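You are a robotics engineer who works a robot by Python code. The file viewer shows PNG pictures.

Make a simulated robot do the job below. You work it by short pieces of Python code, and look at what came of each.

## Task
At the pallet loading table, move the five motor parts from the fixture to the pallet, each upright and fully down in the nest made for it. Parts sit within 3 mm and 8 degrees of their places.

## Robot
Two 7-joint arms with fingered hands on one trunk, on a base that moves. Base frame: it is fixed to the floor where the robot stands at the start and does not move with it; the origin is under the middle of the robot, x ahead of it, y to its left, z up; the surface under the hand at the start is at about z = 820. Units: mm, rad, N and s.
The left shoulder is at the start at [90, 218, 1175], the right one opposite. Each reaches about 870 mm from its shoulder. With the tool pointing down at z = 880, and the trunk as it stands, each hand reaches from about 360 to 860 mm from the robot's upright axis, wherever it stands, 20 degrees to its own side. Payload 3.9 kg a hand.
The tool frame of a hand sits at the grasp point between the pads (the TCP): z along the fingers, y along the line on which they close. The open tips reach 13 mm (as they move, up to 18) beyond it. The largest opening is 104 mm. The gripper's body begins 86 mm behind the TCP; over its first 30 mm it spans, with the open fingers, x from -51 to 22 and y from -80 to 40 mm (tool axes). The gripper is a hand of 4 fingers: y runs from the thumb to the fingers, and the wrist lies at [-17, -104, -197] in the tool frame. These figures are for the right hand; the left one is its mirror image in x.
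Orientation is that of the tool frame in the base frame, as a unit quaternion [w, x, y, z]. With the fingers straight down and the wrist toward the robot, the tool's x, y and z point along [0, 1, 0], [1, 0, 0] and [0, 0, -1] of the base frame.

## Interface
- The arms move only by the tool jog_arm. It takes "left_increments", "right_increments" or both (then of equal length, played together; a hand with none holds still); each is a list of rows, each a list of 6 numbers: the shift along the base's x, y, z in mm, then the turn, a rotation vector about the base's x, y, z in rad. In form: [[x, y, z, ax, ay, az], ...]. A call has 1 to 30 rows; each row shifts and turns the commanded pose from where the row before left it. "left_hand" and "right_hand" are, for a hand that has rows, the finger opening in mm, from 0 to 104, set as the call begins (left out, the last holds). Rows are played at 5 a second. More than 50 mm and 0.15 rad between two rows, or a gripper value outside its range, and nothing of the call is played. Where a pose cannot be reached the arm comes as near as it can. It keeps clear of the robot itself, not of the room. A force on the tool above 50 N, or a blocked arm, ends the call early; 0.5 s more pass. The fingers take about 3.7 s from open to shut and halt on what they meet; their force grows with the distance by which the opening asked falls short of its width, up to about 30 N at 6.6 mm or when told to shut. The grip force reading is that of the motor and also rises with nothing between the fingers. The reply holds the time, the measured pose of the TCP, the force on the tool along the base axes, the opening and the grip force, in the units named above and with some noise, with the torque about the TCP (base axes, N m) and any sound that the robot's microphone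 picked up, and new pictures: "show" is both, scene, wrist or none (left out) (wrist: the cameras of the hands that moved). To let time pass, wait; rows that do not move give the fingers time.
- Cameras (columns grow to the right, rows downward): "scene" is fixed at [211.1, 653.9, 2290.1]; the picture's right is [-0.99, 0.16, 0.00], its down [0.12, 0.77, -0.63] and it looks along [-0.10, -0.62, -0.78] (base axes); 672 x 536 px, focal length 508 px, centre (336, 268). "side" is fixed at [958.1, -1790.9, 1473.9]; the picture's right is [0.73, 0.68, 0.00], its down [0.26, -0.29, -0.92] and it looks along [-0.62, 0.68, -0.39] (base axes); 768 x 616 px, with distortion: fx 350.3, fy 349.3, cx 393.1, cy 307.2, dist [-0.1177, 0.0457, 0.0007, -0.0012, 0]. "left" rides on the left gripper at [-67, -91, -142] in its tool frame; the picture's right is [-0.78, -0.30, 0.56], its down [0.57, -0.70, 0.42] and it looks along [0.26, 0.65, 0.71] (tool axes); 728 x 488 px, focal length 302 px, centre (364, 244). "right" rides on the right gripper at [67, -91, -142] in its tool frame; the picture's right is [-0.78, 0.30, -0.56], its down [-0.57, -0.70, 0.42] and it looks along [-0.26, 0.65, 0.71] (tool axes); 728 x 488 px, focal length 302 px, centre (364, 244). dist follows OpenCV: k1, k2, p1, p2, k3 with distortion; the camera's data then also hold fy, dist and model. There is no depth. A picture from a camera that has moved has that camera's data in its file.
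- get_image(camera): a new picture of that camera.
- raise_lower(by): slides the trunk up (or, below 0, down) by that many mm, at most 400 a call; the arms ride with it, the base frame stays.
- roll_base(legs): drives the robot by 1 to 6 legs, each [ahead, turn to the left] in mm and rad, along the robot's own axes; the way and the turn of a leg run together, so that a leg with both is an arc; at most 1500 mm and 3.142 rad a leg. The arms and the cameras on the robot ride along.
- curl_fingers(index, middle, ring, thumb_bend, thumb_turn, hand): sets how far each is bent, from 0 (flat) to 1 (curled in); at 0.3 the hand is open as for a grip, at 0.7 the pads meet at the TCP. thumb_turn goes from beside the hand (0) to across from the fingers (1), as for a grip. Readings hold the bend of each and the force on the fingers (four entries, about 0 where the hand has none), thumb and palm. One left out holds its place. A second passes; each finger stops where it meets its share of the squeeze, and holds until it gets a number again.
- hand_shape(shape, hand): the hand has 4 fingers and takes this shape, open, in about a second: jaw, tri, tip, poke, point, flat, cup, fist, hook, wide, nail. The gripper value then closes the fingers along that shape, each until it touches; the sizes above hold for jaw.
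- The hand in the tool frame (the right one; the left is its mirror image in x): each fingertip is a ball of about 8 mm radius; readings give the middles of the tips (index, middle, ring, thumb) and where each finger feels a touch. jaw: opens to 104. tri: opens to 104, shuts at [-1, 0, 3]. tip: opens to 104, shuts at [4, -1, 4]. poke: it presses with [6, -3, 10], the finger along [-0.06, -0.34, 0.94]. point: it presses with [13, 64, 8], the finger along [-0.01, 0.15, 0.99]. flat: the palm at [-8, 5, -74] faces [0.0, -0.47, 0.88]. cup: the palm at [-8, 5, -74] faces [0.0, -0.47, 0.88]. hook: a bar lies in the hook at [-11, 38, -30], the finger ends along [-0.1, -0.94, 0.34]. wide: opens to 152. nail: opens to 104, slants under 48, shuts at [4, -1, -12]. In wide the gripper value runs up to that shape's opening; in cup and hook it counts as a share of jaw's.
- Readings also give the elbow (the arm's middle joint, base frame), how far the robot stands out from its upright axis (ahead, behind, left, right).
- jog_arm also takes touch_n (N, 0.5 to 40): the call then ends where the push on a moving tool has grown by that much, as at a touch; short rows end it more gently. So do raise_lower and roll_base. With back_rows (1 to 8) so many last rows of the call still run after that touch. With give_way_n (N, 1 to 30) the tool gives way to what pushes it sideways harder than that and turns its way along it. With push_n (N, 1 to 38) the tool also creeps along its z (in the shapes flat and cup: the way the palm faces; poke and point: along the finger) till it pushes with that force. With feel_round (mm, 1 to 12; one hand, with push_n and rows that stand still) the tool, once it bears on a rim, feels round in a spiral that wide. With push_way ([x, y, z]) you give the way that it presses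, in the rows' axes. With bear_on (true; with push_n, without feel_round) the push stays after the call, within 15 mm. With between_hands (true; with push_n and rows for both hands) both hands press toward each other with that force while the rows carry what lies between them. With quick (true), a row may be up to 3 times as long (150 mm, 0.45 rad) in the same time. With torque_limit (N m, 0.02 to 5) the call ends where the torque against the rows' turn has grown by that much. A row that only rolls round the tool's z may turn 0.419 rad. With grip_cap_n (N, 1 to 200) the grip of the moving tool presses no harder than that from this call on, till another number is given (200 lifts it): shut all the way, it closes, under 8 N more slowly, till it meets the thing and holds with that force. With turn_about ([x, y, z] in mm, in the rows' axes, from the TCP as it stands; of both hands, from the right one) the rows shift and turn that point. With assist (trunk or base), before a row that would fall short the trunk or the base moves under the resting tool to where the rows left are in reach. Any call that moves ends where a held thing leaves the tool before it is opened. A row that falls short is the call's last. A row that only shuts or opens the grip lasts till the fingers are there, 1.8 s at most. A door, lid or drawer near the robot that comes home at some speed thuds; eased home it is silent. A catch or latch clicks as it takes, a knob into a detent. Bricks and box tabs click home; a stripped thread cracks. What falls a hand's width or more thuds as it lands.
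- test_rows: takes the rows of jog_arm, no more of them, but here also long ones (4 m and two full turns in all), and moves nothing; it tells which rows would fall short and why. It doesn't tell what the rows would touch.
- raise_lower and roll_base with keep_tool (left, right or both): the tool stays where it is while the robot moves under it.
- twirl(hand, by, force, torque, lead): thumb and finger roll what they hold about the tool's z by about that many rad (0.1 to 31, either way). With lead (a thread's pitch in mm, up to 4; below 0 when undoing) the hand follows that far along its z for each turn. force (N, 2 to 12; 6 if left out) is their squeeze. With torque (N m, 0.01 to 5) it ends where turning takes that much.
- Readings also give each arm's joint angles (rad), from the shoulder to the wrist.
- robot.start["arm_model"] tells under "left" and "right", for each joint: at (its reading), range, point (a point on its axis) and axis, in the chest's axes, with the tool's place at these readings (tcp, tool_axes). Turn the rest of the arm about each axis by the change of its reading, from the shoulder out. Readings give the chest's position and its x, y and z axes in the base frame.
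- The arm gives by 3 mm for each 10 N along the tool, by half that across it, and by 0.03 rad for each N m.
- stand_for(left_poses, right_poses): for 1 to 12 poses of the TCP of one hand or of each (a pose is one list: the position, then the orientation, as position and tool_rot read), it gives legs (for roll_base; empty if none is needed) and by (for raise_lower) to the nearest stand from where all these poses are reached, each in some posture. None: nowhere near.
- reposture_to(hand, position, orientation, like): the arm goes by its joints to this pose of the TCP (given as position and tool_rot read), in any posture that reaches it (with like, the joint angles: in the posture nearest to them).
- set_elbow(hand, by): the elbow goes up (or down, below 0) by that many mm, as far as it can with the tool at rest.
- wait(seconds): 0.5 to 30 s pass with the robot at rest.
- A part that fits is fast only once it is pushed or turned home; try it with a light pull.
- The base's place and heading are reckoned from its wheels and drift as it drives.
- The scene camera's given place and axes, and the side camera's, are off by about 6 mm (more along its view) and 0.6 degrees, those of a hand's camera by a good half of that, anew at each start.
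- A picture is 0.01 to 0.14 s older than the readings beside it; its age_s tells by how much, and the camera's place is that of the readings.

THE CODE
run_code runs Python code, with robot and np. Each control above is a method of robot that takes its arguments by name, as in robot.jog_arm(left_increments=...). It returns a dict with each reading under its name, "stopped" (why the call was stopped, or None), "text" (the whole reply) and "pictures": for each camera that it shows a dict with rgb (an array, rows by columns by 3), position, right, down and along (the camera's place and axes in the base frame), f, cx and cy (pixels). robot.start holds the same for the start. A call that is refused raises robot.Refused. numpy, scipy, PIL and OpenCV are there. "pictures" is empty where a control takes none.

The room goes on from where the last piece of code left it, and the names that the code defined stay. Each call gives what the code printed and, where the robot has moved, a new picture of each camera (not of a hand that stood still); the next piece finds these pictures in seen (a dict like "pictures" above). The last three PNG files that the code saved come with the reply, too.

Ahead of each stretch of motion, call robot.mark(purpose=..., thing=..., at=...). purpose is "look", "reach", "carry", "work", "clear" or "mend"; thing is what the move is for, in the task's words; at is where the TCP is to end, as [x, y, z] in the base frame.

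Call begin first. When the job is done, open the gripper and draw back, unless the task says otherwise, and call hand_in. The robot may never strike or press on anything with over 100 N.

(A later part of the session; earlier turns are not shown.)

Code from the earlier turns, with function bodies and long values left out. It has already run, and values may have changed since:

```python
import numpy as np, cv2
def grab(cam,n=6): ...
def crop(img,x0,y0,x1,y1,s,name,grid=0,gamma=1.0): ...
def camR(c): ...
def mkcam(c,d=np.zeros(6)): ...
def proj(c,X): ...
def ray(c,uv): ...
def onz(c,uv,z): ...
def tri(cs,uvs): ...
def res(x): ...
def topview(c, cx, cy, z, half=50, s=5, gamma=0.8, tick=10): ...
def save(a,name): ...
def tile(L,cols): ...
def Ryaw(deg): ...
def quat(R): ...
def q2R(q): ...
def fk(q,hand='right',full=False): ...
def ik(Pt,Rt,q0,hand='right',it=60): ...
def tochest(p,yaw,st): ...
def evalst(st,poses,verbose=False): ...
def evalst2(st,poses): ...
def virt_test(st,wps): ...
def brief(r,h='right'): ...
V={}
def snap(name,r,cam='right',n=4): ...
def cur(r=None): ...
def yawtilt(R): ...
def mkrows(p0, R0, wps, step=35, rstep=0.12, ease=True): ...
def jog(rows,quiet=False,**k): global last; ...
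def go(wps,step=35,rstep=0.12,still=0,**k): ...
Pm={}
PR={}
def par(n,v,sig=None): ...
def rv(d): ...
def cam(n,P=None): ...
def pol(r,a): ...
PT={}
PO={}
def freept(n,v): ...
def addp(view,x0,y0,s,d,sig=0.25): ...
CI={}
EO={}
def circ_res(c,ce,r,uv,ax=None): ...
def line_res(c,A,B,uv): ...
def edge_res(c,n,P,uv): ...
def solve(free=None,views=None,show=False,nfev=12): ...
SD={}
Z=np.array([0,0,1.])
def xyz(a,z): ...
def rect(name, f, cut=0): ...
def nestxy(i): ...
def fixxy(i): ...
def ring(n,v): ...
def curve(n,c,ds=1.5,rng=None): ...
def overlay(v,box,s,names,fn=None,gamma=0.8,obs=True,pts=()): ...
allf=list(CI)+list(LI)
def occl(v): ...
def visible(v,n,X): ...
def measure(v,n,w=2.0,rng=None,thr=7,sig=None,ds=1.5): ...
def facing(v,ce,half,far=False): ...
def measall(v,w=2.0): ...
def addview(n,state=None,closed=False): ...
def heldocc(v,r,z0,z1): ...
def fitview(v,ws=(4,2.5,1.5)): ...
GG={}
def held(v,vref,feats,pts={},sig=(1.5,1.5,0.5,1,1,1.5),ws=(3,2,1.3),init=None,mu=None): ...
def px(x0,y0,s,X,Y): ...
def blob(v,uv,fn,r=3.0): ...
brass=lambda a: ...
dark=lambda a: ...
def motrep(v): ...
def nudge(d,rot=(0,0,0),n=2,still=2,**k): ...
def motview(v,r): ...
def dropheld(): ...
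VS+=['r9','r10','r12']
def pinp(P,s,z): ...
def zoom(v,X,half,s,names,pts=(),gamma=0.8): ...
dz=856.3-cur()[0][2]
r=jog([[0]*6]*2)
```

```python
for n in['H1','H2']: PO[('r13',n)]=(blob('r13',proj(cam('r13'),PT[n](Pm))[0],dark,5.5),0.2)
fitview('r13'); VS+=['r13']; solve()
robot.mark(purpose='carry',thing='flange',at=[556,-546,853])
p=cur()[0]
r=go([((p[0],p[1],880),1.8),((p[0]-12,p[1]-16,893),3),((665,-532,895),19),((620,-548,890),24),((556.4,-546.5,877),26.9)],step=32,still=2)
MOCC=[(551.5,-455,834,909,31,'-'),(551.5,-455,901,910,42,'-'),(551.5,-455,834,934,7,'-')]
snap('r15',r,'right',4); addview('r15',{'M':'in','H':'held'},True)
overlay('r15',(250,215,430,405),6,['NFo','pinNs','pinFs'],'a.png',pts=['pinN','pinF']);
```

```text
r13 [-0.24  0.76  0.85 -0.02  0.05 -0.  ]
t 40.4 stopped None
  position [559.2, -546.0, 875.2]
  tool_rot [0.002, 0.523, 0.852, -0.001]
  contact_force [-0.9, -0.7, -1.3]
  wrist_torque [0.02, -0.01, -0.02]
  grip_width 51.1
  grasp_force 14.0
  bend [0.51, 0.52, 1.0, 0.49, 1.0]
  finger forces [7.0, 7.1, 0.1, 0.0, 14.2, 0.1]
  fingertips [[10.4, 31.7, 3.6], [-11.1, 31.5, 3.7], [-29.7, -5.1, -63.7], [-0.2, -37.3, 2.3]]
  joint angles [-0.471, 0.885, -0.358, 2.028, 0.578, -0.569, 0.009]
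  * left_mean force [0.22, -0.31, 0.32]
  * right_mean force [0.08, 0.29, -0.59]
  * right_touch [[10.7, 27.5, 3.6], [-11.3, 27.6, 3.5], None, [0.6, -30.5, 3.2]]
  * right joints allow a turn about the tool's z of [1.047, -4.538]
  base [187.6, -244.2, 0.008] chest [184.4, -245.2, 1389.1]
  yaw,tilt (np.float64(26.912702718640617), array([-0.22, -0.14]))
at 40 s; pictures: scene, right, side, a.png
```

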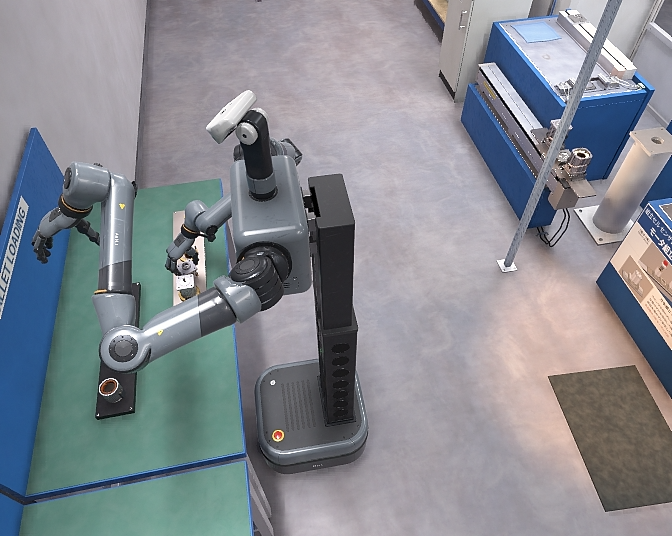

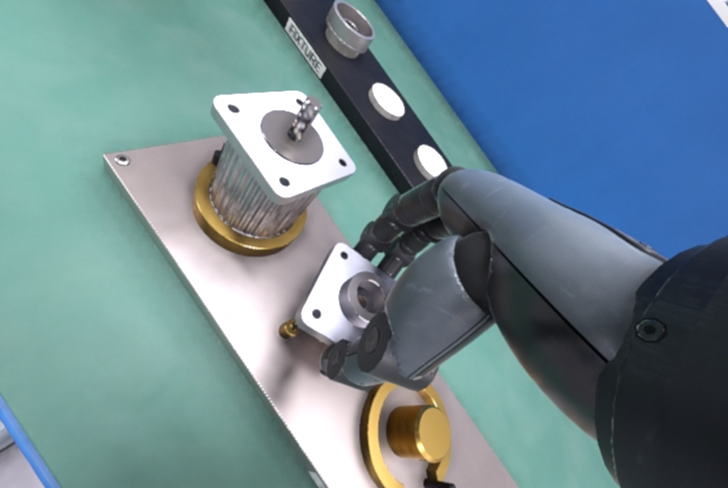

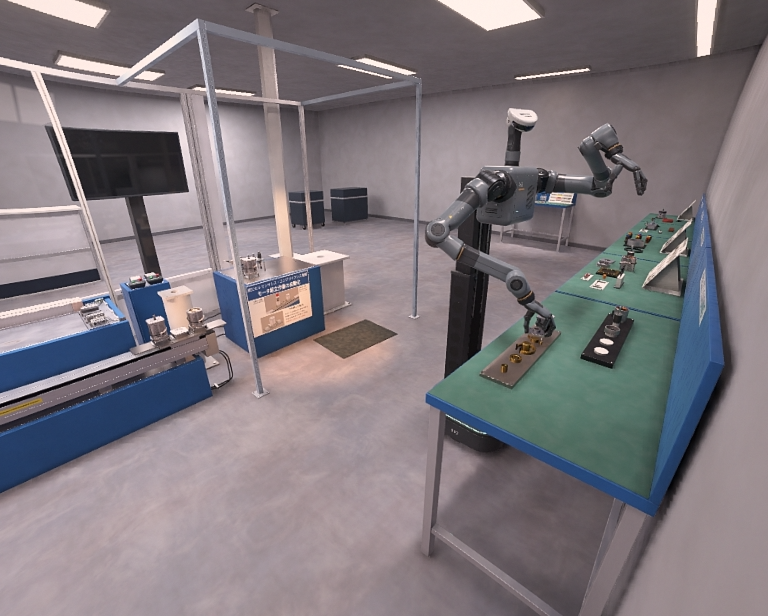

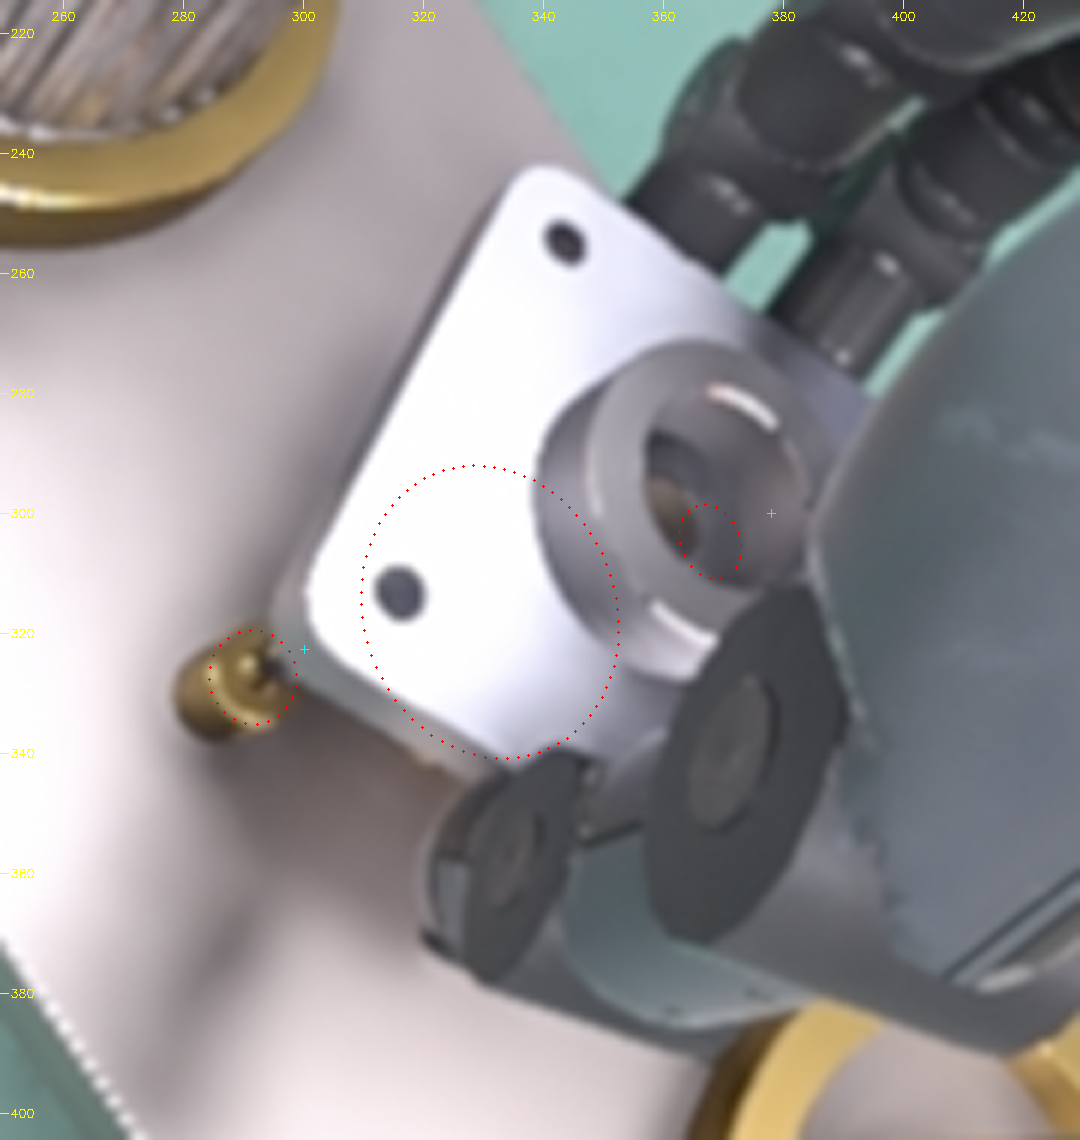

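```python
EXTRA={}
def solve(free=None,views=None,show=False,nfev=10):
    full=free is None
    free=free or list(Pm); sz=[len(Pm[n]) for n in free]; ix=np.r_[0,np.cumsum(sz)]
    po=[(k,v) for k,v in PO.items() if views is None or k[0] in views]; eo=[(k,v) for k,v in EO.items() if views is None or k[0] in views]
    class T(dict):
        def __getitem__(s,k): s.used.add(k); return dict.__getitem__(s,k)
        def get(s,k,d=None): s.used.add(k); return dict.get(s,k,d)
    blocks=[]
    for (v,n),(uv,sg) in po: blocks.append((v,lambda P,c,n=n,uv=uv,sg=sg:(proj(c,PT[n](P))[0]-uv)/sg))
    for (v,n),(uv,sg) in eo: blocks.append((v,lambda P,c,n=n,uv=uv,sg=sg:edge_res(c,n,P,uv)/sg))
    for n in free:
        if n in PR: blocks.append((None,lambda P,c,n=n:(P[n]-PR[n][0])/PR[n][1]))
    if full:
        for f in EXTRA.values(): blocks.append((None,lambda P,c,f=f:f(P)))
    dep={n:[] for n in free}; off=[0]
    for i,(v,f) in enumerate(blocks):
        P=T(Pm); P.used=set(); o=f(P,cam(v,P) if v else None); off.append(off[-1]+len(o))
        for n in P.used:
            if n in dep: dep[n].append(i)
    def ev(P,idx):
        cs={}; out=[]
        for i in idx:
            v,f=blocks[i]
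            if v and v not in cs: cs[v]=cam(v,P)
            out.append(f(P,cs.get(v)))
        return out
    sc=np.concatenate([np.full(off[i+1]-off[i],2.0 if i<len(po) else (0.5/eo[i-len(po)][1][1] if i<len(po)+len(eo) else 1e3)) for i in range(len(blocks))])
    for it in range(nfev):
        r0=np.concatenate(ev(Pm,range(len(blocks)))); J=np.zeros((len(r0),ix[-1]))
        for a,n in enumerate(free):
            for j in range(sz[a]):
                P=dict(Pm); P[n]=Pm[n].copy(); P[n][j]+=1e-3
                for i,o in zip(dep[n],ev(P,dep[n])): J[off[i]:off[i+1],ix[a]+j]=(o-r0[off[i]:off[i+1]])/1e-3
        w=1/(1+(r0/sc)**2); Hs=J.T@(J*w[:,None])+1e-3*np.eye(ix[-1]); dx=-np.linalg.solve(Hs,J.T@(w*r0))
        for a,n in enumerate(free): Pm[n]=Pm[n]+dx[ix[a]:ix[a+1]]
        if np.abs(dx).max()<0.01: break
    sd=np.sqrt(np.diag(np.linalg.inv(Hs)))
    for a,n in enumerate(free): SD[n]=sd[ix[a]:ix[a+1]]
    if show:
        for n in (free if show is True else show): print(n,Pm[n],'+-',SD[n])
par('pitch',92,1)
EXTRA['line']=lambda P:np.concatenate([(P[n][:2]-(P['Ps'][:3]+pol(P['pitch'][0]*i,P['Ps'][3]+90))[:2])/0.15 for n,i in[('NM',2),('NF',1),('NS',0),('NC',-1),('NR',-2)]])
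EXTRA['pins']=lambda P:np.array([(P['NPin'][1]-P['rh'][0])/0.05])
Pm['NPin'][2]=846; Pm['NP'][2]=863.5
V['r15']['occ']=MOCC+[heldocc('r15',38,-8,1)]; V['r15']['skip']=['NFo']
def extra_pal(v,w):
    V[v]['occ_']=V[v].get('occ',[]); 
    if V[v]['state'].get('M')=='in':
        measure(v,'NMob',w,rng=facing(v,Pm['NM'][:3],60)); measure(v,'NMo',w,rng=[(125,425)])
for w in(4,2.5,1.5): measall('r15',w); extra_pal('r15',w); solve(['v_r15','NS'],['r15','r8','r9','r10'])
VS+=['r15']
for w in(2,1.3):
    for v in['r8','r9','r10']: measure(v,'pinNs',w,rng=[(20,260)]); measall(v,w)
    oc=V['r15']['occ']; V['r15']['occ']=[]; measure('r15','pinNs',w,rng=facing('r15',PT['pinN'](Pm),110)); V['r15']['occ']=oc
    measall('r15',w); extra_pal('r15',w)
    for v in['r4','r5','r7']: measure(v,'NMob',w,rng=facing(v,Pm['NM'][:3],60)); measure(v,'NMib',w,rng=[(125,200)])
    solve()
solve(show=['v_r15','pitch','Ps','Pp','NM','NF','NS','NC','NR','NPin','H','he_right'],nfev=2)
HF={'He0':None,'He1':None,'He2':None,'Hbi':None,'Hbo':None}
def flview(v,init=None):
    pts={n:(blob(v,PO[('r13',n)][0]+[0.8,0.5],dark,5.5),0.2) for n in['H1','H2']}
    nm=held(v,'r13',HF,pts,sig=(1.5,1.5,0.4,1.5,1.5,1.5),mu=[0,0,0.9,0,0,0],init=init); G=GG[v][0]
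    for h,s in(('H1',-1),('H4',1)):
        b=G(Pm,PT[h](Pm)-7*Z); print(h,'bottom',b,'err',b[:2]-pinp(Pm,s,0)[:2])
    overlay(v,(260,225,420,385),7,nm+['pinNs'],'a.png',pts=['g'+v+'H1','g'+v+'H2'])
flview('r15')
overlay('r15',(90,0,520,488),3,allf+['NMob','NPo'],'b.png');
```

```text
v_r15 [-0.38  0.29 -1.19  0.   -0.06  0.01] +- [0.23 0.22 0.18 0.03 0.04 0.03]
pitch [91.83] +- [0.11]
Ps [ 558.37 -638.01  836.55    1.99   50.78  237.57] +- [0.36 0.38 1.23 0.06 0.22 0.34]
Pp [834.91  57.61 244.27] +- [1.18 0.06 0.24]
NM [ 551.88 -454.43  848.61   28.6    35.79] +- [0.27 0.29 1.17 0.04 0.04]
NF [ 555.1  -546.21  846.42    0.     15.87] +- [0.31 0.33 1.19 9.53 0.07]
NS [ 558.49 -637.99  844.55   28.2    35.81] +- [0.37 0.39 1.18 0.06 0.06]
NC [ 561.42 -729.63  846.64   13.74   21.21] +- [0.44 0.44 1.18 0.06 0.06]
NR [ 564.8  -821.57  856.59    4.11   10.93] +- [0.53 0.52 1.18 0.08 0.06]
NPin [-17.87  29.77 846.09   4.76 860.64] +- [0.19 0.06 1.18 0.05 1.3 ]
H [ 779.28 -382.63  856.97    1.89] +- [0.25 0.26 1.18 0.08]
he_right [ 0.8  -0.12 -2.94 -0.37 -0.01 -0.35] +- [0.69 0.56 0.86 0.05 0.04 0.05]
g_r15 [ 0.4  -0.72  0.03 -0.28 -0.93 -0.27] +- [0.23 0.09 0.25 0.39 0.34 0.18] tilt(deg about x,y) [-0.5  -0.95] turned 24.95
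H1 bottom [ 528.83 -537.09  868.19] err [ 2.07 -0.02]
H4 bottom [ 585.33 -555.63  869.29] err [ 1.89 -0.29]
at 40 s; pictures: a.png, b.png
```

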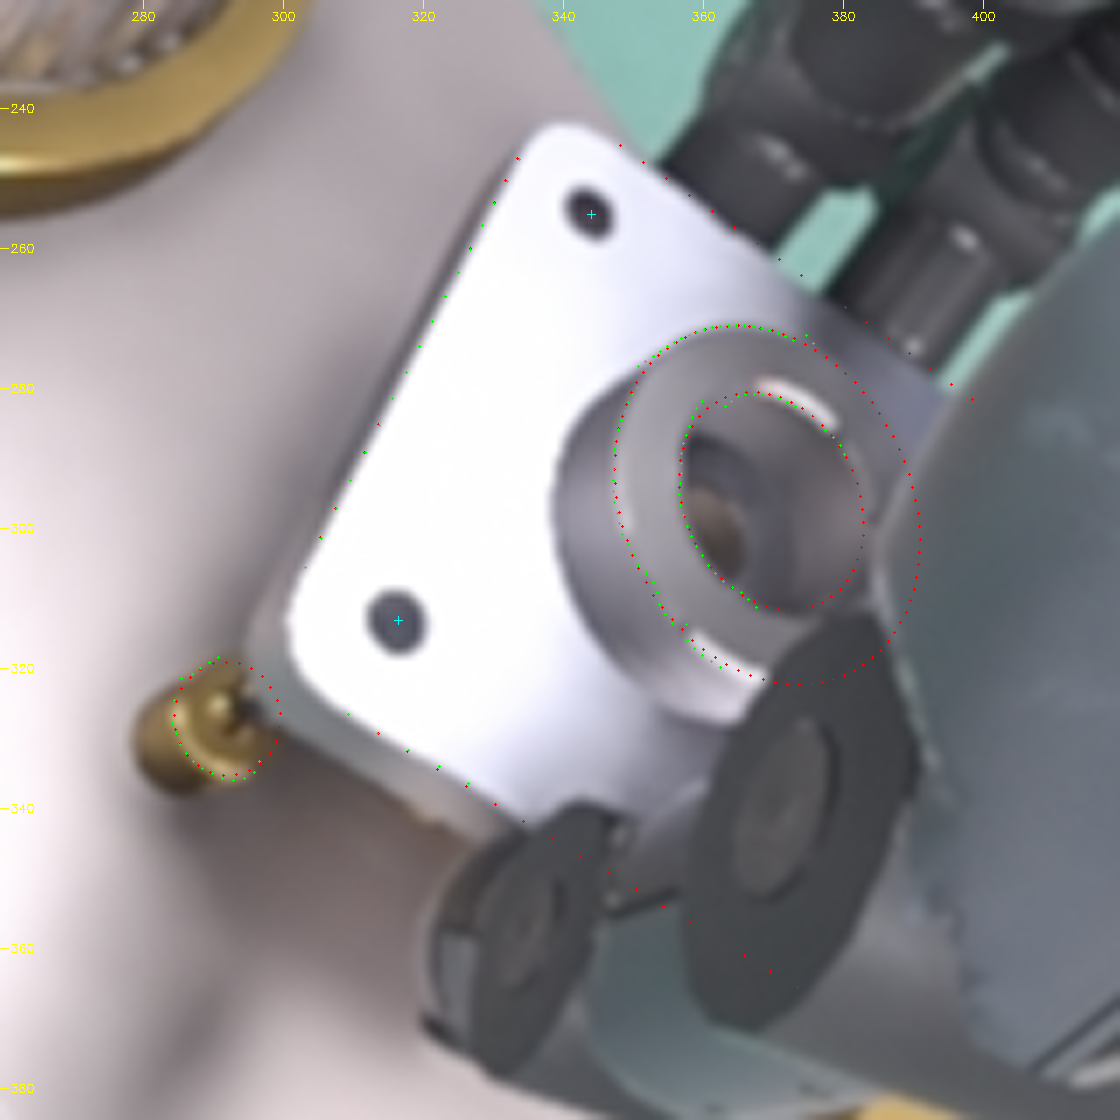

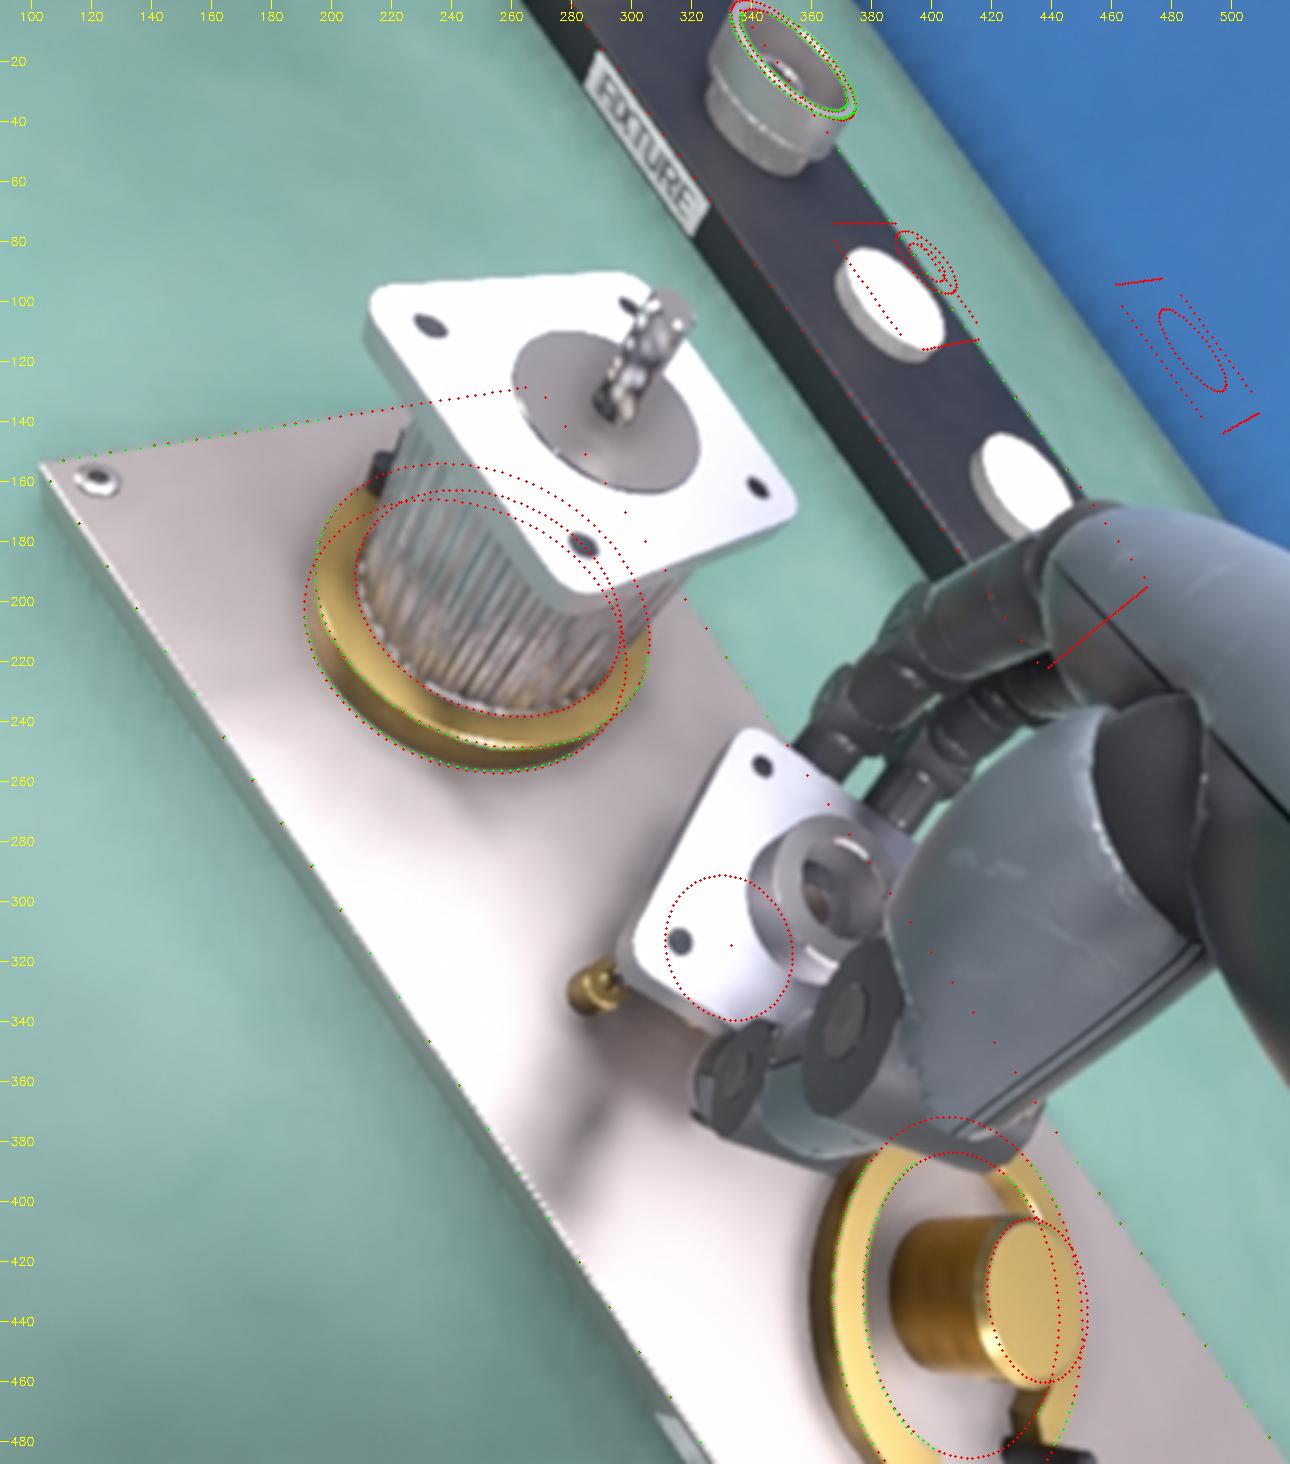

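```python
def flsnap(v,r):
    snap(v,r,'right',3); addview(v,{'M':'in','H':'held'},True); V[v]['skip']=['NFo']
    for w in(4,2.5,1.5):
        V[v]['occ']=MOCC+[heldocc(v,38,-8,1)]
        measall(v,w); extra_pal(v,w); solve(['v_'+v],[v])
    print(Pm['v_'+v]); flview(v,Pm['g_r15'])
r=nudge([-2.0,0.15,-4],[0,0.4,0.2]); flsnap('r16',r)
```

```text
t 41.3 stopped None
  position [554.4, -547.3, 871.7]
  tool_rot [-0.003, 0.52, 0.854, -0.002]
  contact_force [0.6, 0.5, -0.8]
  wrist_torque [-0.02, 0.03, -0.03]
  grip_width 51.1
  grasp_force 14.5
  bend [0.51, 0.52, 1.0, 0.49, 1.0]
  finger forces [7.1, 7.1, 0.1, 0.0, 14.3, 0.0]
  fingertips [[10.4, 31.7, 3.6], [-11.1, 31.5, 3.7], [-29.7, -5.1, -63.7], [-0.2, -37.3, 2.3]]
  joint angles [-0.469, 0.895, -0.365, 2.021, 0.595, -0.564, -0.002]
  * left_mean force [0.38, -0.33, 0.35]
  * right_mean force [-0.08, 0.07, -0.49]
  * right_touch [[9.7, 27.2, 3.7], [-11.0, 26.9, 3.8], None, [0.2, -31.5, 2.3]]
  * right joints allow a turn about the tool's z of [1.047, -4.538]
  base [187.5, -244.2, 0.008] chest [183.8, -245.3, 1389.1]
  yaw,tilt (np.float64(27.326158847009967), array([-0.02,  0.41]))
[ 0.23 -0.42  0.25  0.01 -0.05 -0.05]
g_r16 [ 0.44 -0.71 -0.05 -0.31 -0.84 -0.24] +- [0.23 0.09 0.25 0.4  0.34 0.18] tilt(deg about x,y) [-0.47 -0.33] turned 25.48
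H1 bottom [ 525.7  -538.28  864.66] err [-1.07 -1.21]
H4 bottom [ 582.37 -556.3   865.13] err [-1.07 -0.96]
at 41 s; pictures: scene, right, side, a.png
```

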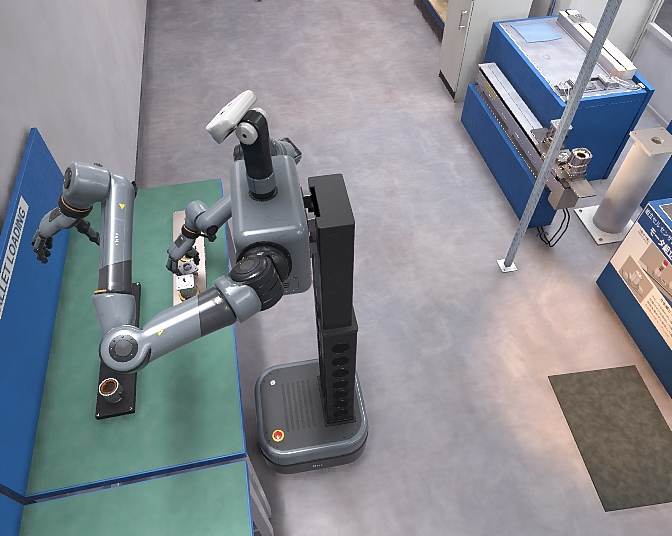

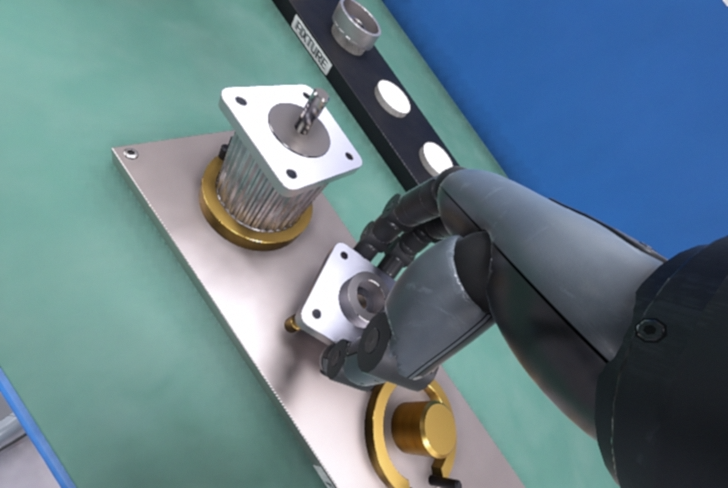

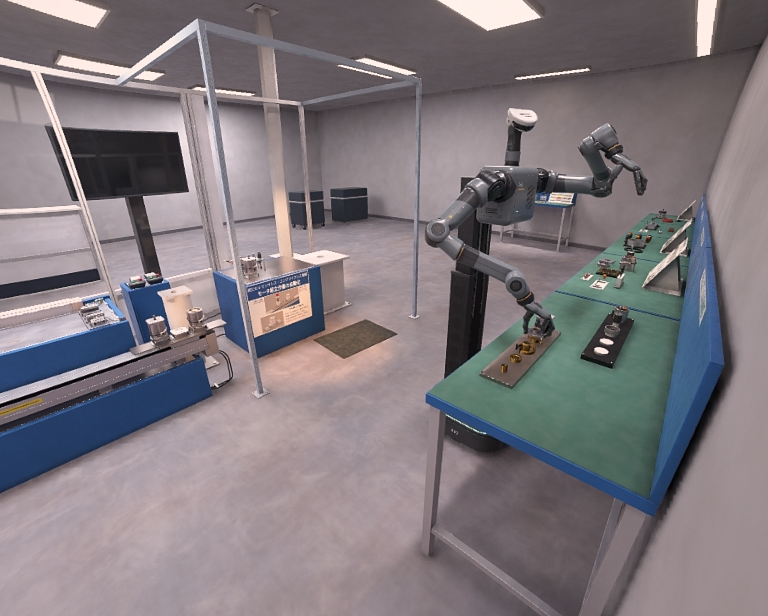

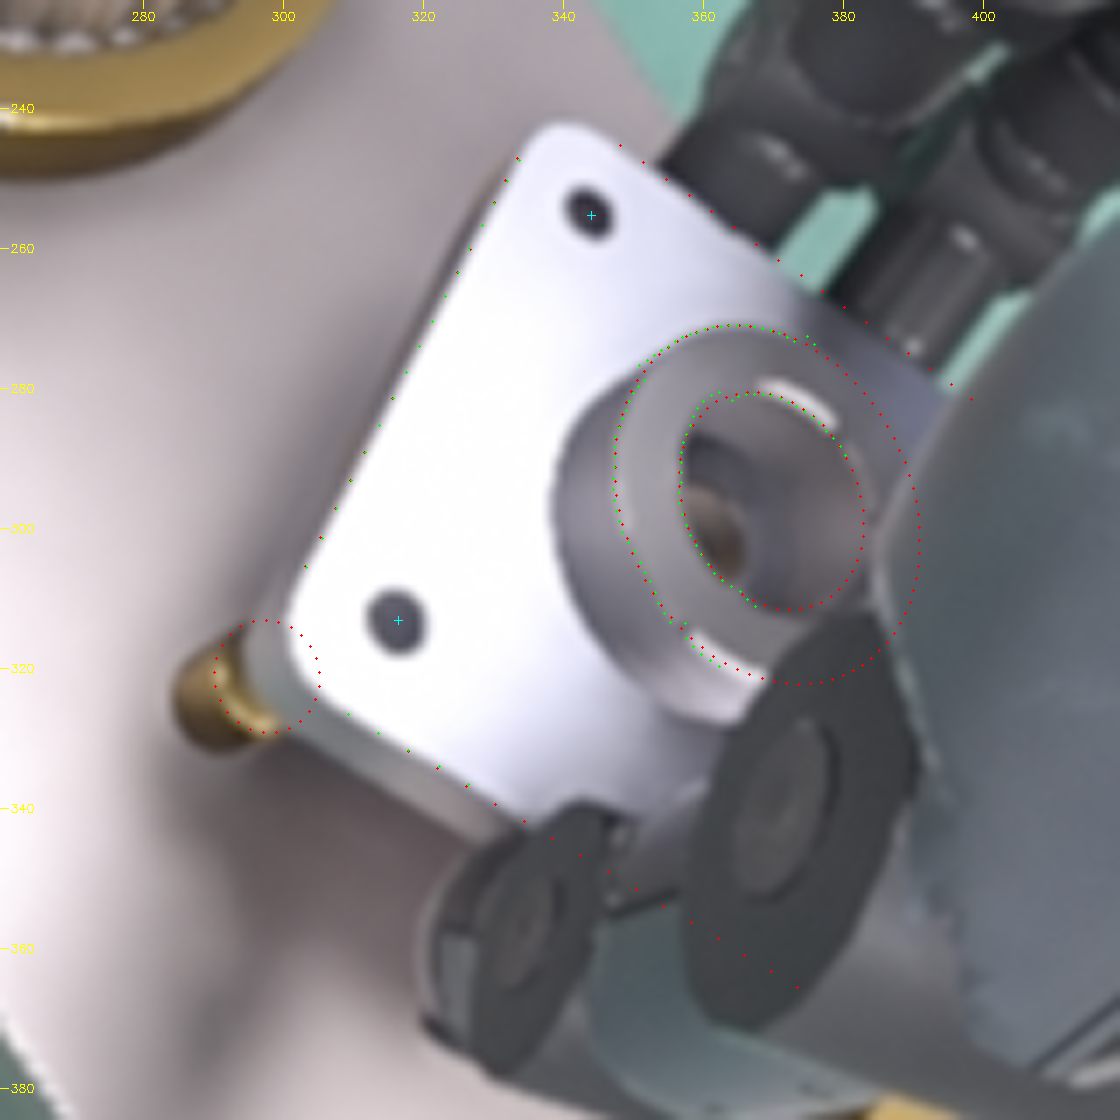

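```python
rows=[[0.8,0.9,-1.0,0,0,0]]+[[0,0,-1.5,0,0,0]]*4+[[0,0,-2.3,0,0,0]]*6
r=jog(rows,touch_n=4); flsnap('r17',r)
```

```text
t 43.0 stopped stopped in row 6 (right hand): the force on the tool changed by as much as was asked; the commanded pose now lies on the row's line, as far along as the tool got
  position [556.8, -546.7, 865.9]
  tool_rot [-0.003, 0.52, 0.854, -0.002]
  contact_force [2.4, -0.8, -1.7]
  wrist_torque [-0.02, -0.03, -0.01]
  grip_width 51.1
  grasp_force 14.0
  bend [0.51, 0.51, 1.0, 0.49, 1.0]
  finger forces [7.5, 7.8, 0.1, 0.0, 13.0, 0.1]
  fingertips [[10.4, 31.7, 3.6], [-11.1, 31.5, 3.7], [-29.7, -5.1, -63.7], [-0.2, -37.3, 2.3]]
  joint angles [-0.457, 0.885, -0.375, 2.005, 0.59, -0.56, -0.003]
  * right_touch [[9.9, 27.3, 4.4], [-10.8, 26.8, 4.3], None, [-0.7, -30.5, 3.2]]
  * right joints allow a turn about the tool's z of [1.047, -4.538]
  * stopped in row 6 (right hand) the force on the tool changed by as much as was asked; the commanded pose now lies on the row's line, as far along as the tool got
  base [187.6, -244.2, 0.01] chest [183.9, -245.7, 1387.9]
  yaw,tilt (np.float64(27.326158847009967), array([-0.02,  0.41]))
[ 0.59 -1.49 -0.5  -0.03 -0.01 -0.03]
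g_r17 [ 0.79 -0.92 -0.1  -1.14 -1.22 -0.31] +- [0.23 0.09 0.26 0.39 0.35 0.18] tilt(deg about x,y) [-1.3  -0.72] turned 25.36
H1 bottom [ 528.29 -537.16  860.05] err [ 1.53 -0.09]
H4 bottom [ 584.92 -555.29  861.17] err [1.49 0.05]
at 43 s; pictures: scene, right, side, a.png
```

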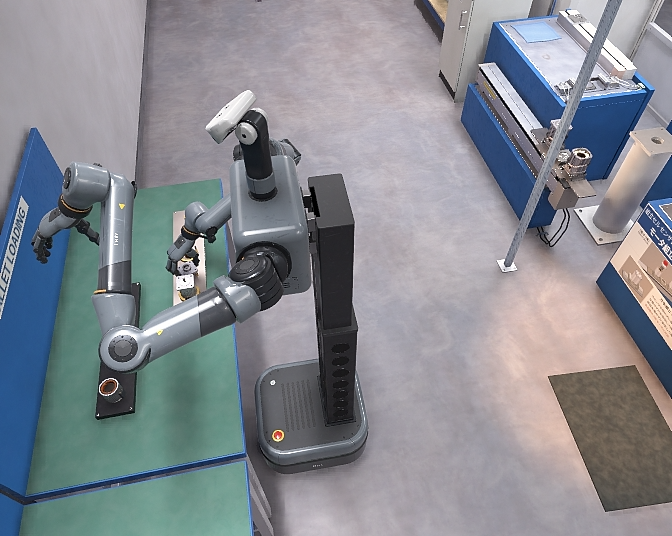

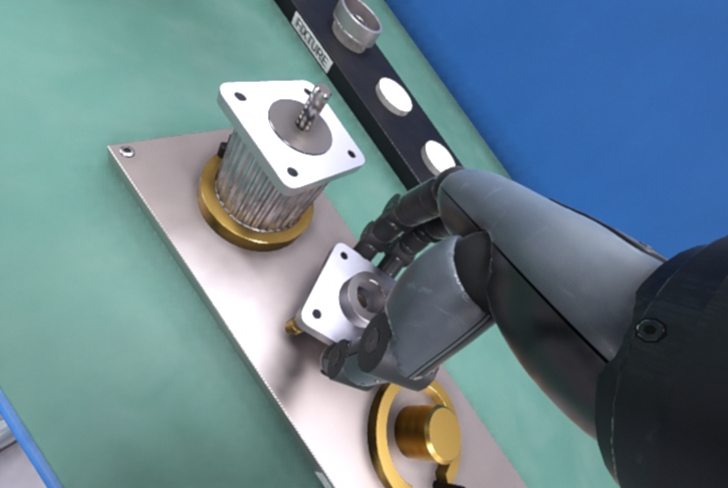

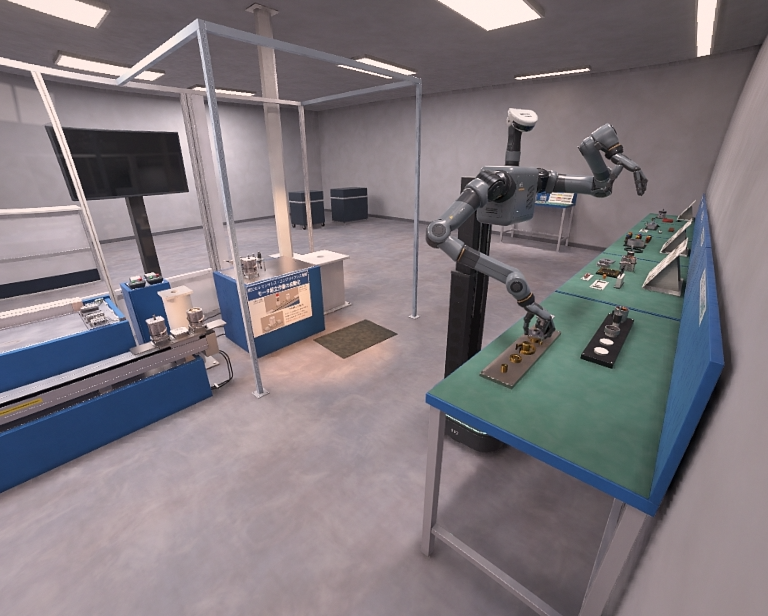

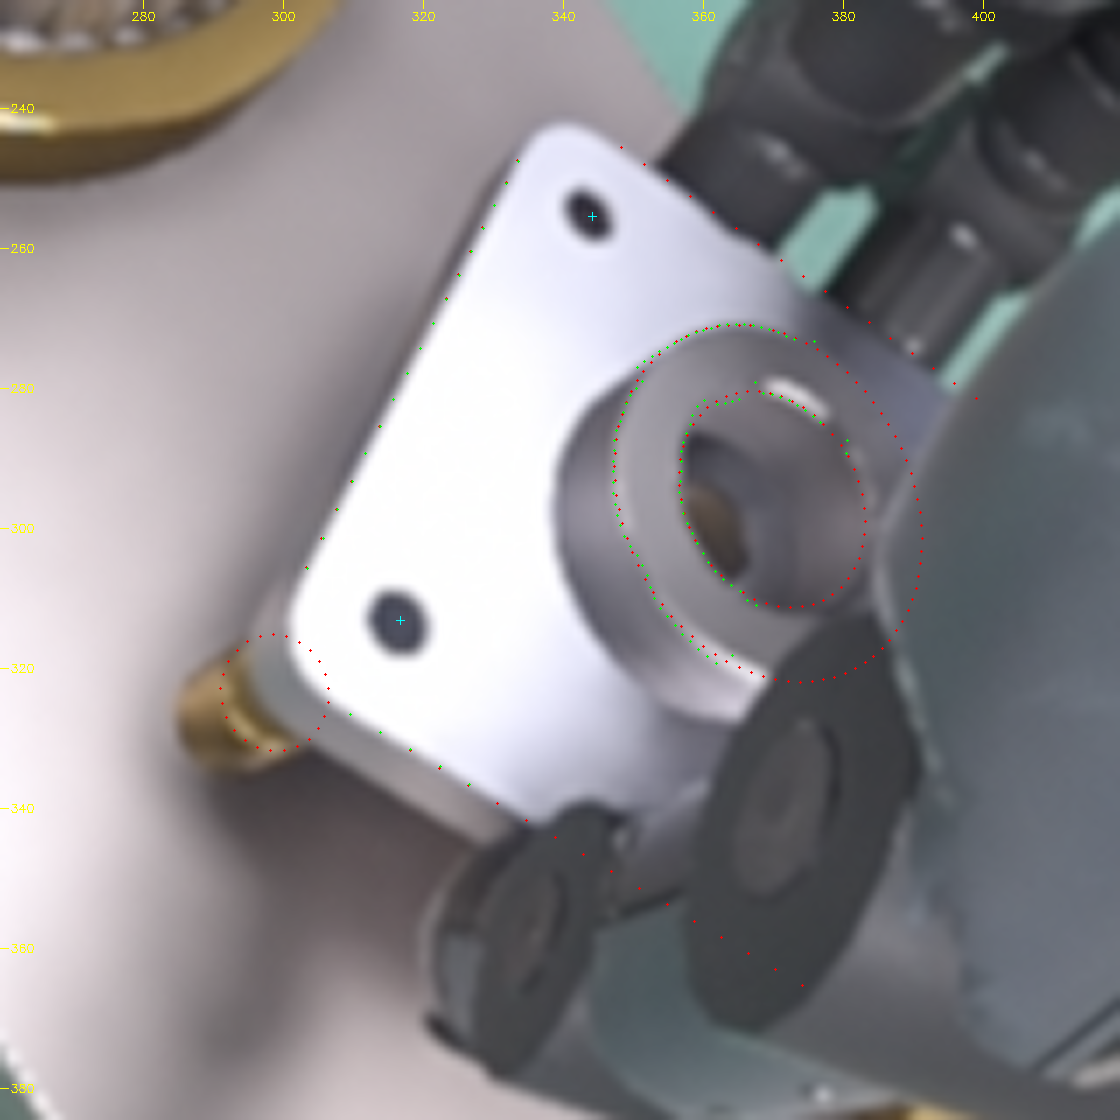

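```python
print([np.abs(a/a.mean()-V['r17']['ims'][-1]/V['r17']['ims'][-1].mean()).mean() for a in V['r17']['ims']],[np.abs(a/a.mean()-V['r16']['ims'][-1]/V['r16']['ims'][-1].mean()).mean() for a in V['r16']['ims']])
r=robot.wait(seconds=0.5); last=r; brief(r); flsnap('r18',r)
overlay('r18',(90,70,520,488),3,allf+['NMob','NPo','pinNs'],'b.png');
```

```text
[np.float32(0.008498661), np.float32(0.0076772864), np.float32(0.0)] [np.float32(0.00964296), np.float32(0.010862822), np.float32(0.0)]
t 43.5 stopped None
  position [556.8, -546.7, 865.9]
  tool_rot [-0.003, 0.52, 0.854, -0.002]
  contact_force [2.9, -0.9, -1.2]
  wrist_torque [0.05, -0.03, -0.01]
  grip_width 51.1
  grasp_force 14.2
  bend [0.51, 0.51, 1.0, 0.49, 1.0]
  finger forces [7.3, 7.7, 0.0, 0.0, 13.1, 0.0]
  fingertips [[10.4, 31.7, 3.6], [-11.1, 31.5, 3.7], [-29.7, -5.1, -63.7], [-0.2, -37.3, 2.3]]
  joint angles [-0.457, 0.885, -0.375, 2.005, 0.59, -0.56, -0.003]
  * left_mean force [0.09, -0.1, 0.0]
  * right_mean force [2.25, -0.12, -1.84]
  * right_touch [[10.1, 27.0, 4.5], [-11.5, 26.6, 4.5], None, [-0.4, -31.2, 3.0]]
  base [187.6, -244.2, 0.01] chest [183.9, -245.7, 1388.0]
[ 0.58 -1.49 -0.58 -0.02  0.   -0.03]
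g_r18 [ 0.77 -0.91 -0.08 -1.11 -1.13 -0.28] +- [0.23 0.09 0.25 0.39 0.35 0.18] tilt(deg about x,y) [-1.26 -0.64] turned 25.38
H1 bottom [ 528.24 -537.17  860.2 ] err [ 1.47 -0.09]
H4 bottom [ 584.87 -555.27  861.23] err [1.44 0.07]
at 43 s; pictures: scene, side, a.png, b.png
```

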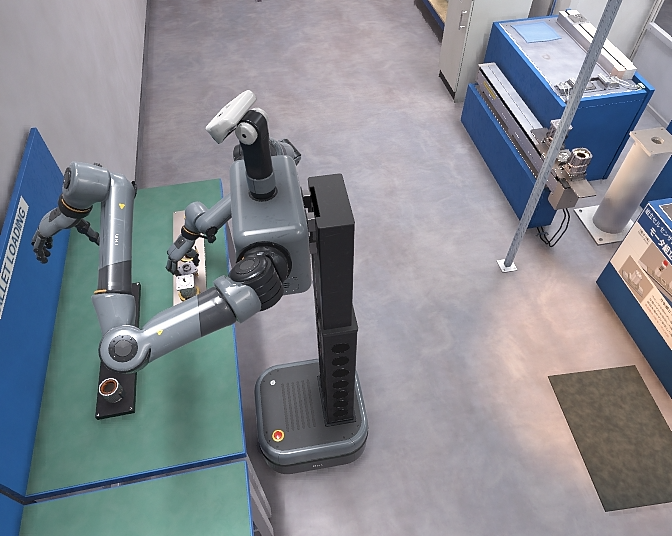

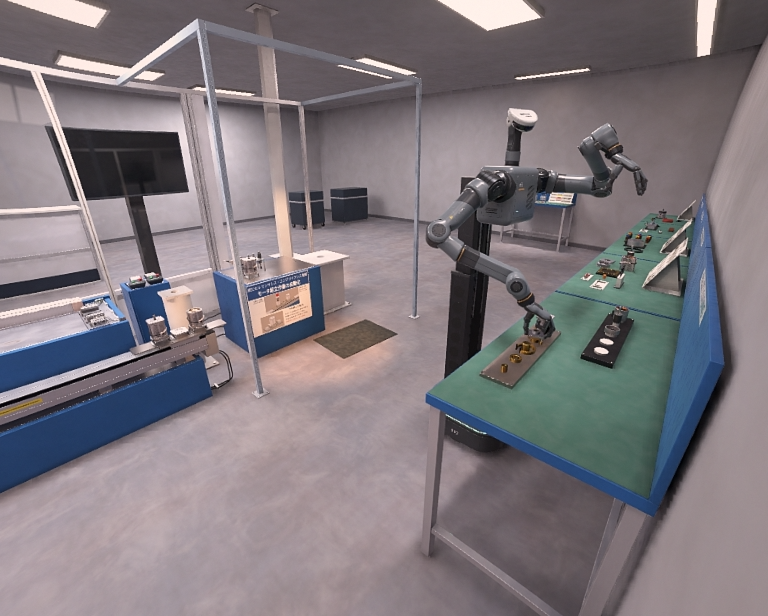

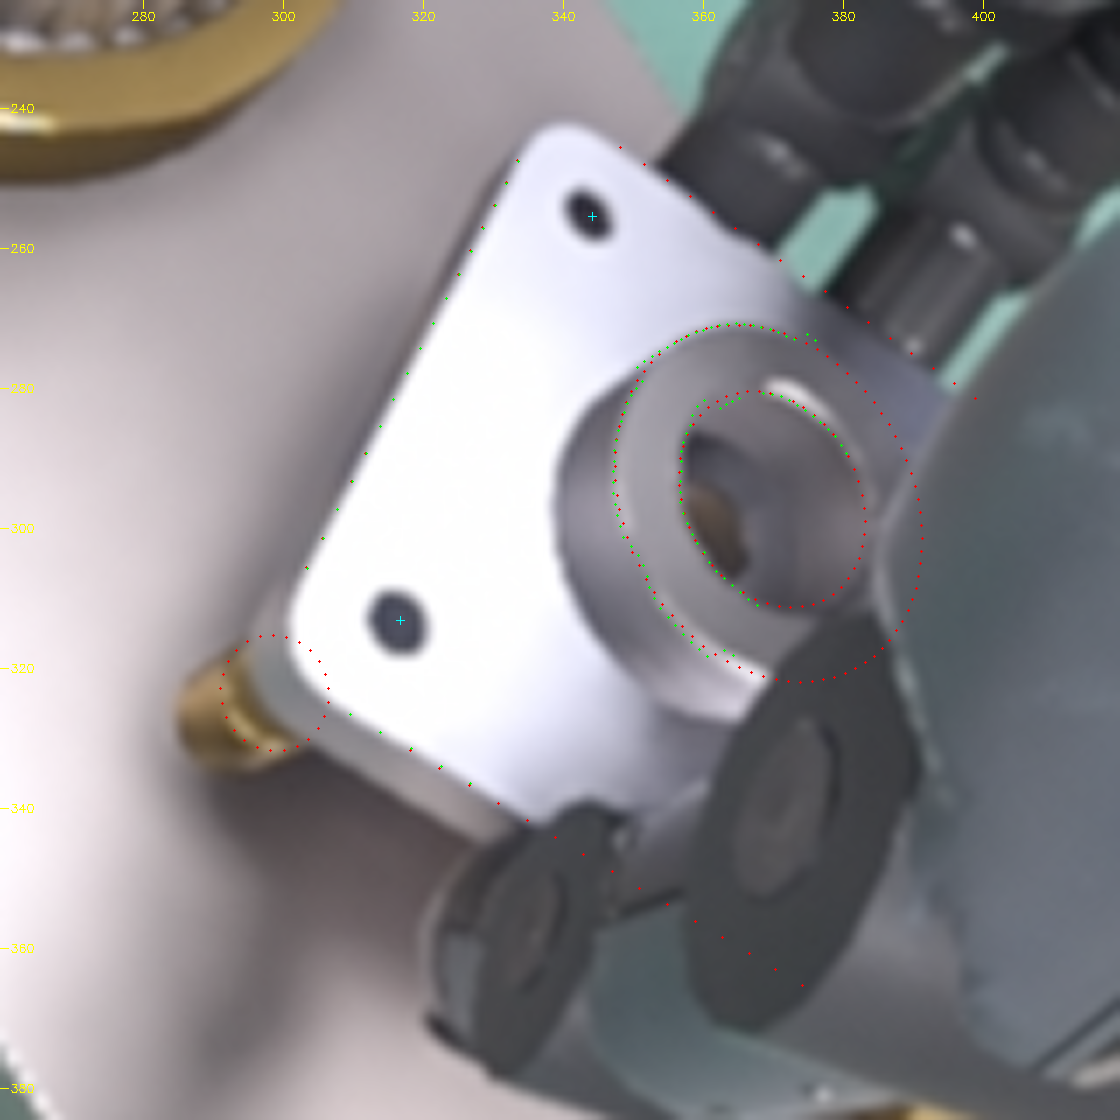

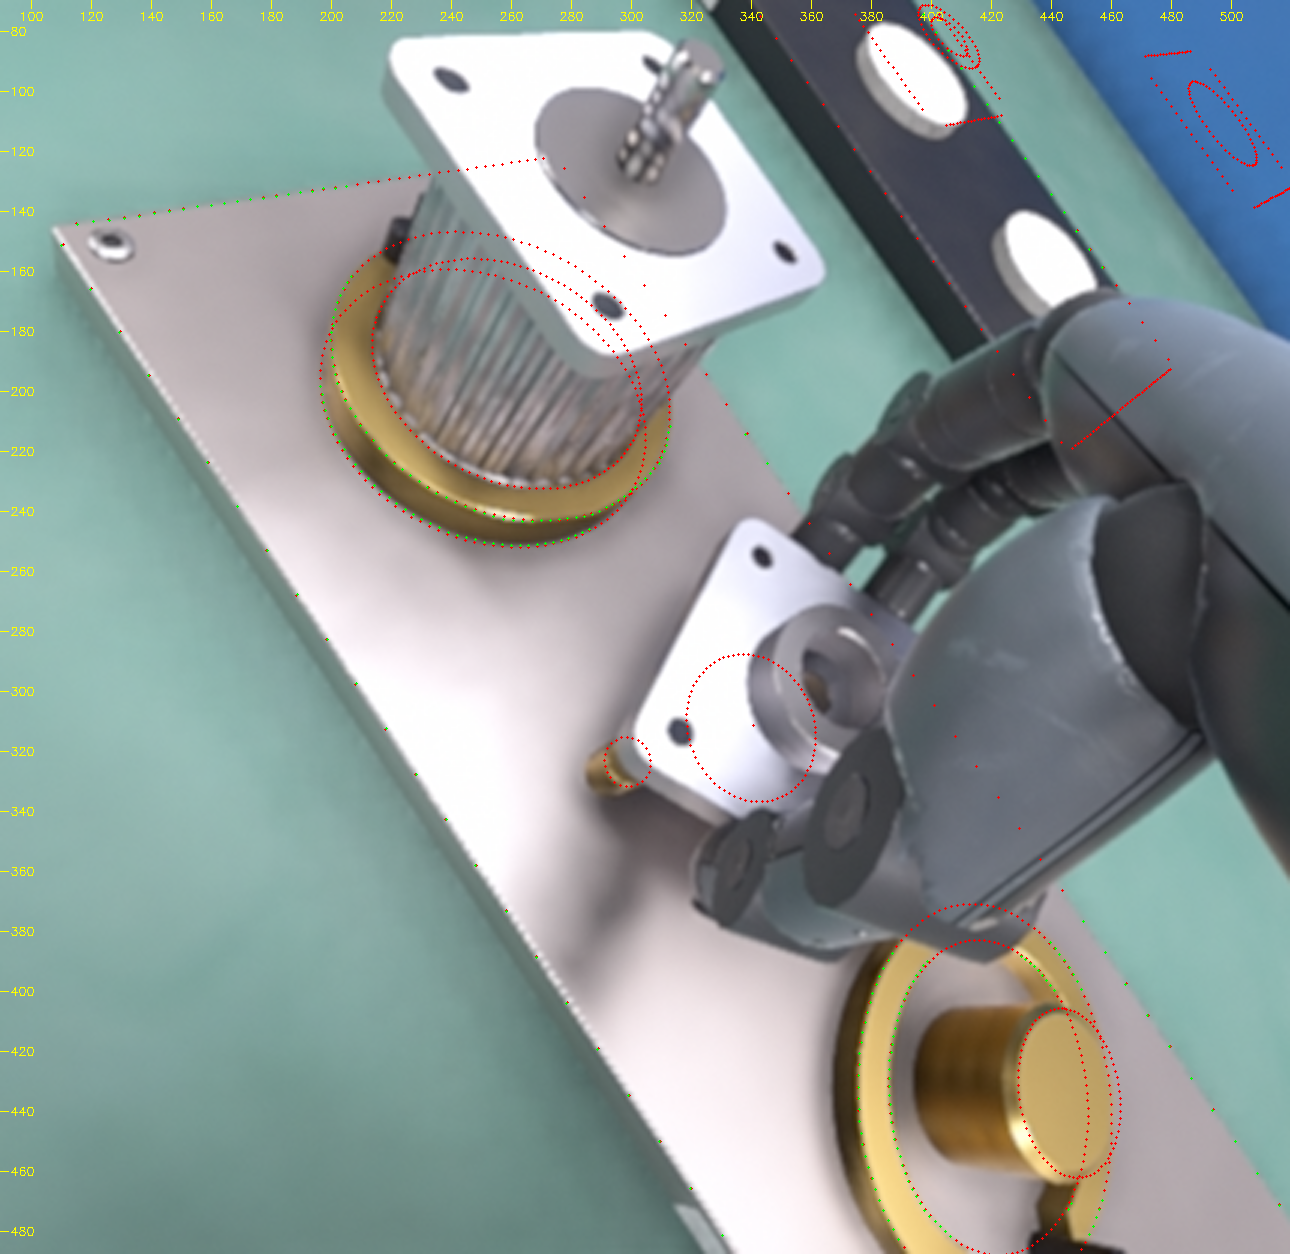

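```python
rows=[[0.4,0,-1.0,0,0,0]]+[[0,0,-1.5,0,0,0]]*4+[[0]*6]*2
r=jog(rows,touch_n=5); flsnap('r19',r)
```

```text
t 45.0 stopped None
  position [556.3, -546.2, 862.1]
  tool_rot [-0.003, 0.52, 0.854, -0.002]
  contact_force [2.2, 0.5, -0.2]
  wrist_torque [0.03, -0.03, -0.04]
  grip_width 51.1
  grasp_force 14.4
  bend [0.51, 0.51, 1.0, 0.49, 1.0]
  finger forces [7.7, 7.7, 0.0, 0.1, 12.9, 0.0]
  fingertips [[10.4, 31.7, 3.6], [-11.1, 31.5, 3.7], [-29.7, -5.1, -63.7], [-0.2, -37.3, 2.3]]
  joint angles [-0.449, 0.876, -0.386, 1.983, 0.59, -0.55, -0.01]
  * left_mean force [-0.23, -0.37, 0.27]
  * right_mean force [2.64, 0.48, 0.16]
  * right_touch [[10.3, 27.4, 4.0], [-11.1, 26.5, 4.6], None, [-1.1, -31.6, 2.6]]
  * right joints allow a turn about the tool's z of [1.047, -4.538]
  base [187.6, -244.2, 0.01] chest [183.8, -245.5, 1388.0]
  yaw,tilt (np.float64(27.326158847009967), array([-0.02,  0.41]))
[ 0.01 -0.4   0.84 -0.07 -0.01 -0.01]
g_r19 [ 0.6  -0.81  0.22 -0.47 -0.22 -0.26] +- [0.22 0.08 0.25 0.41 0.33 0.18] tilt(deg about x,y) [-0.61  0.31] turned 25.37
H1 bottom [ 528.06 -537.28  854.54] err [ 1.29 -0.2 ]
H4 bottom [ 584.7  -555.4   854.43] err [ 1.26 -0.05]
at 45 s; pictures: scene, right, side, a.png
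```

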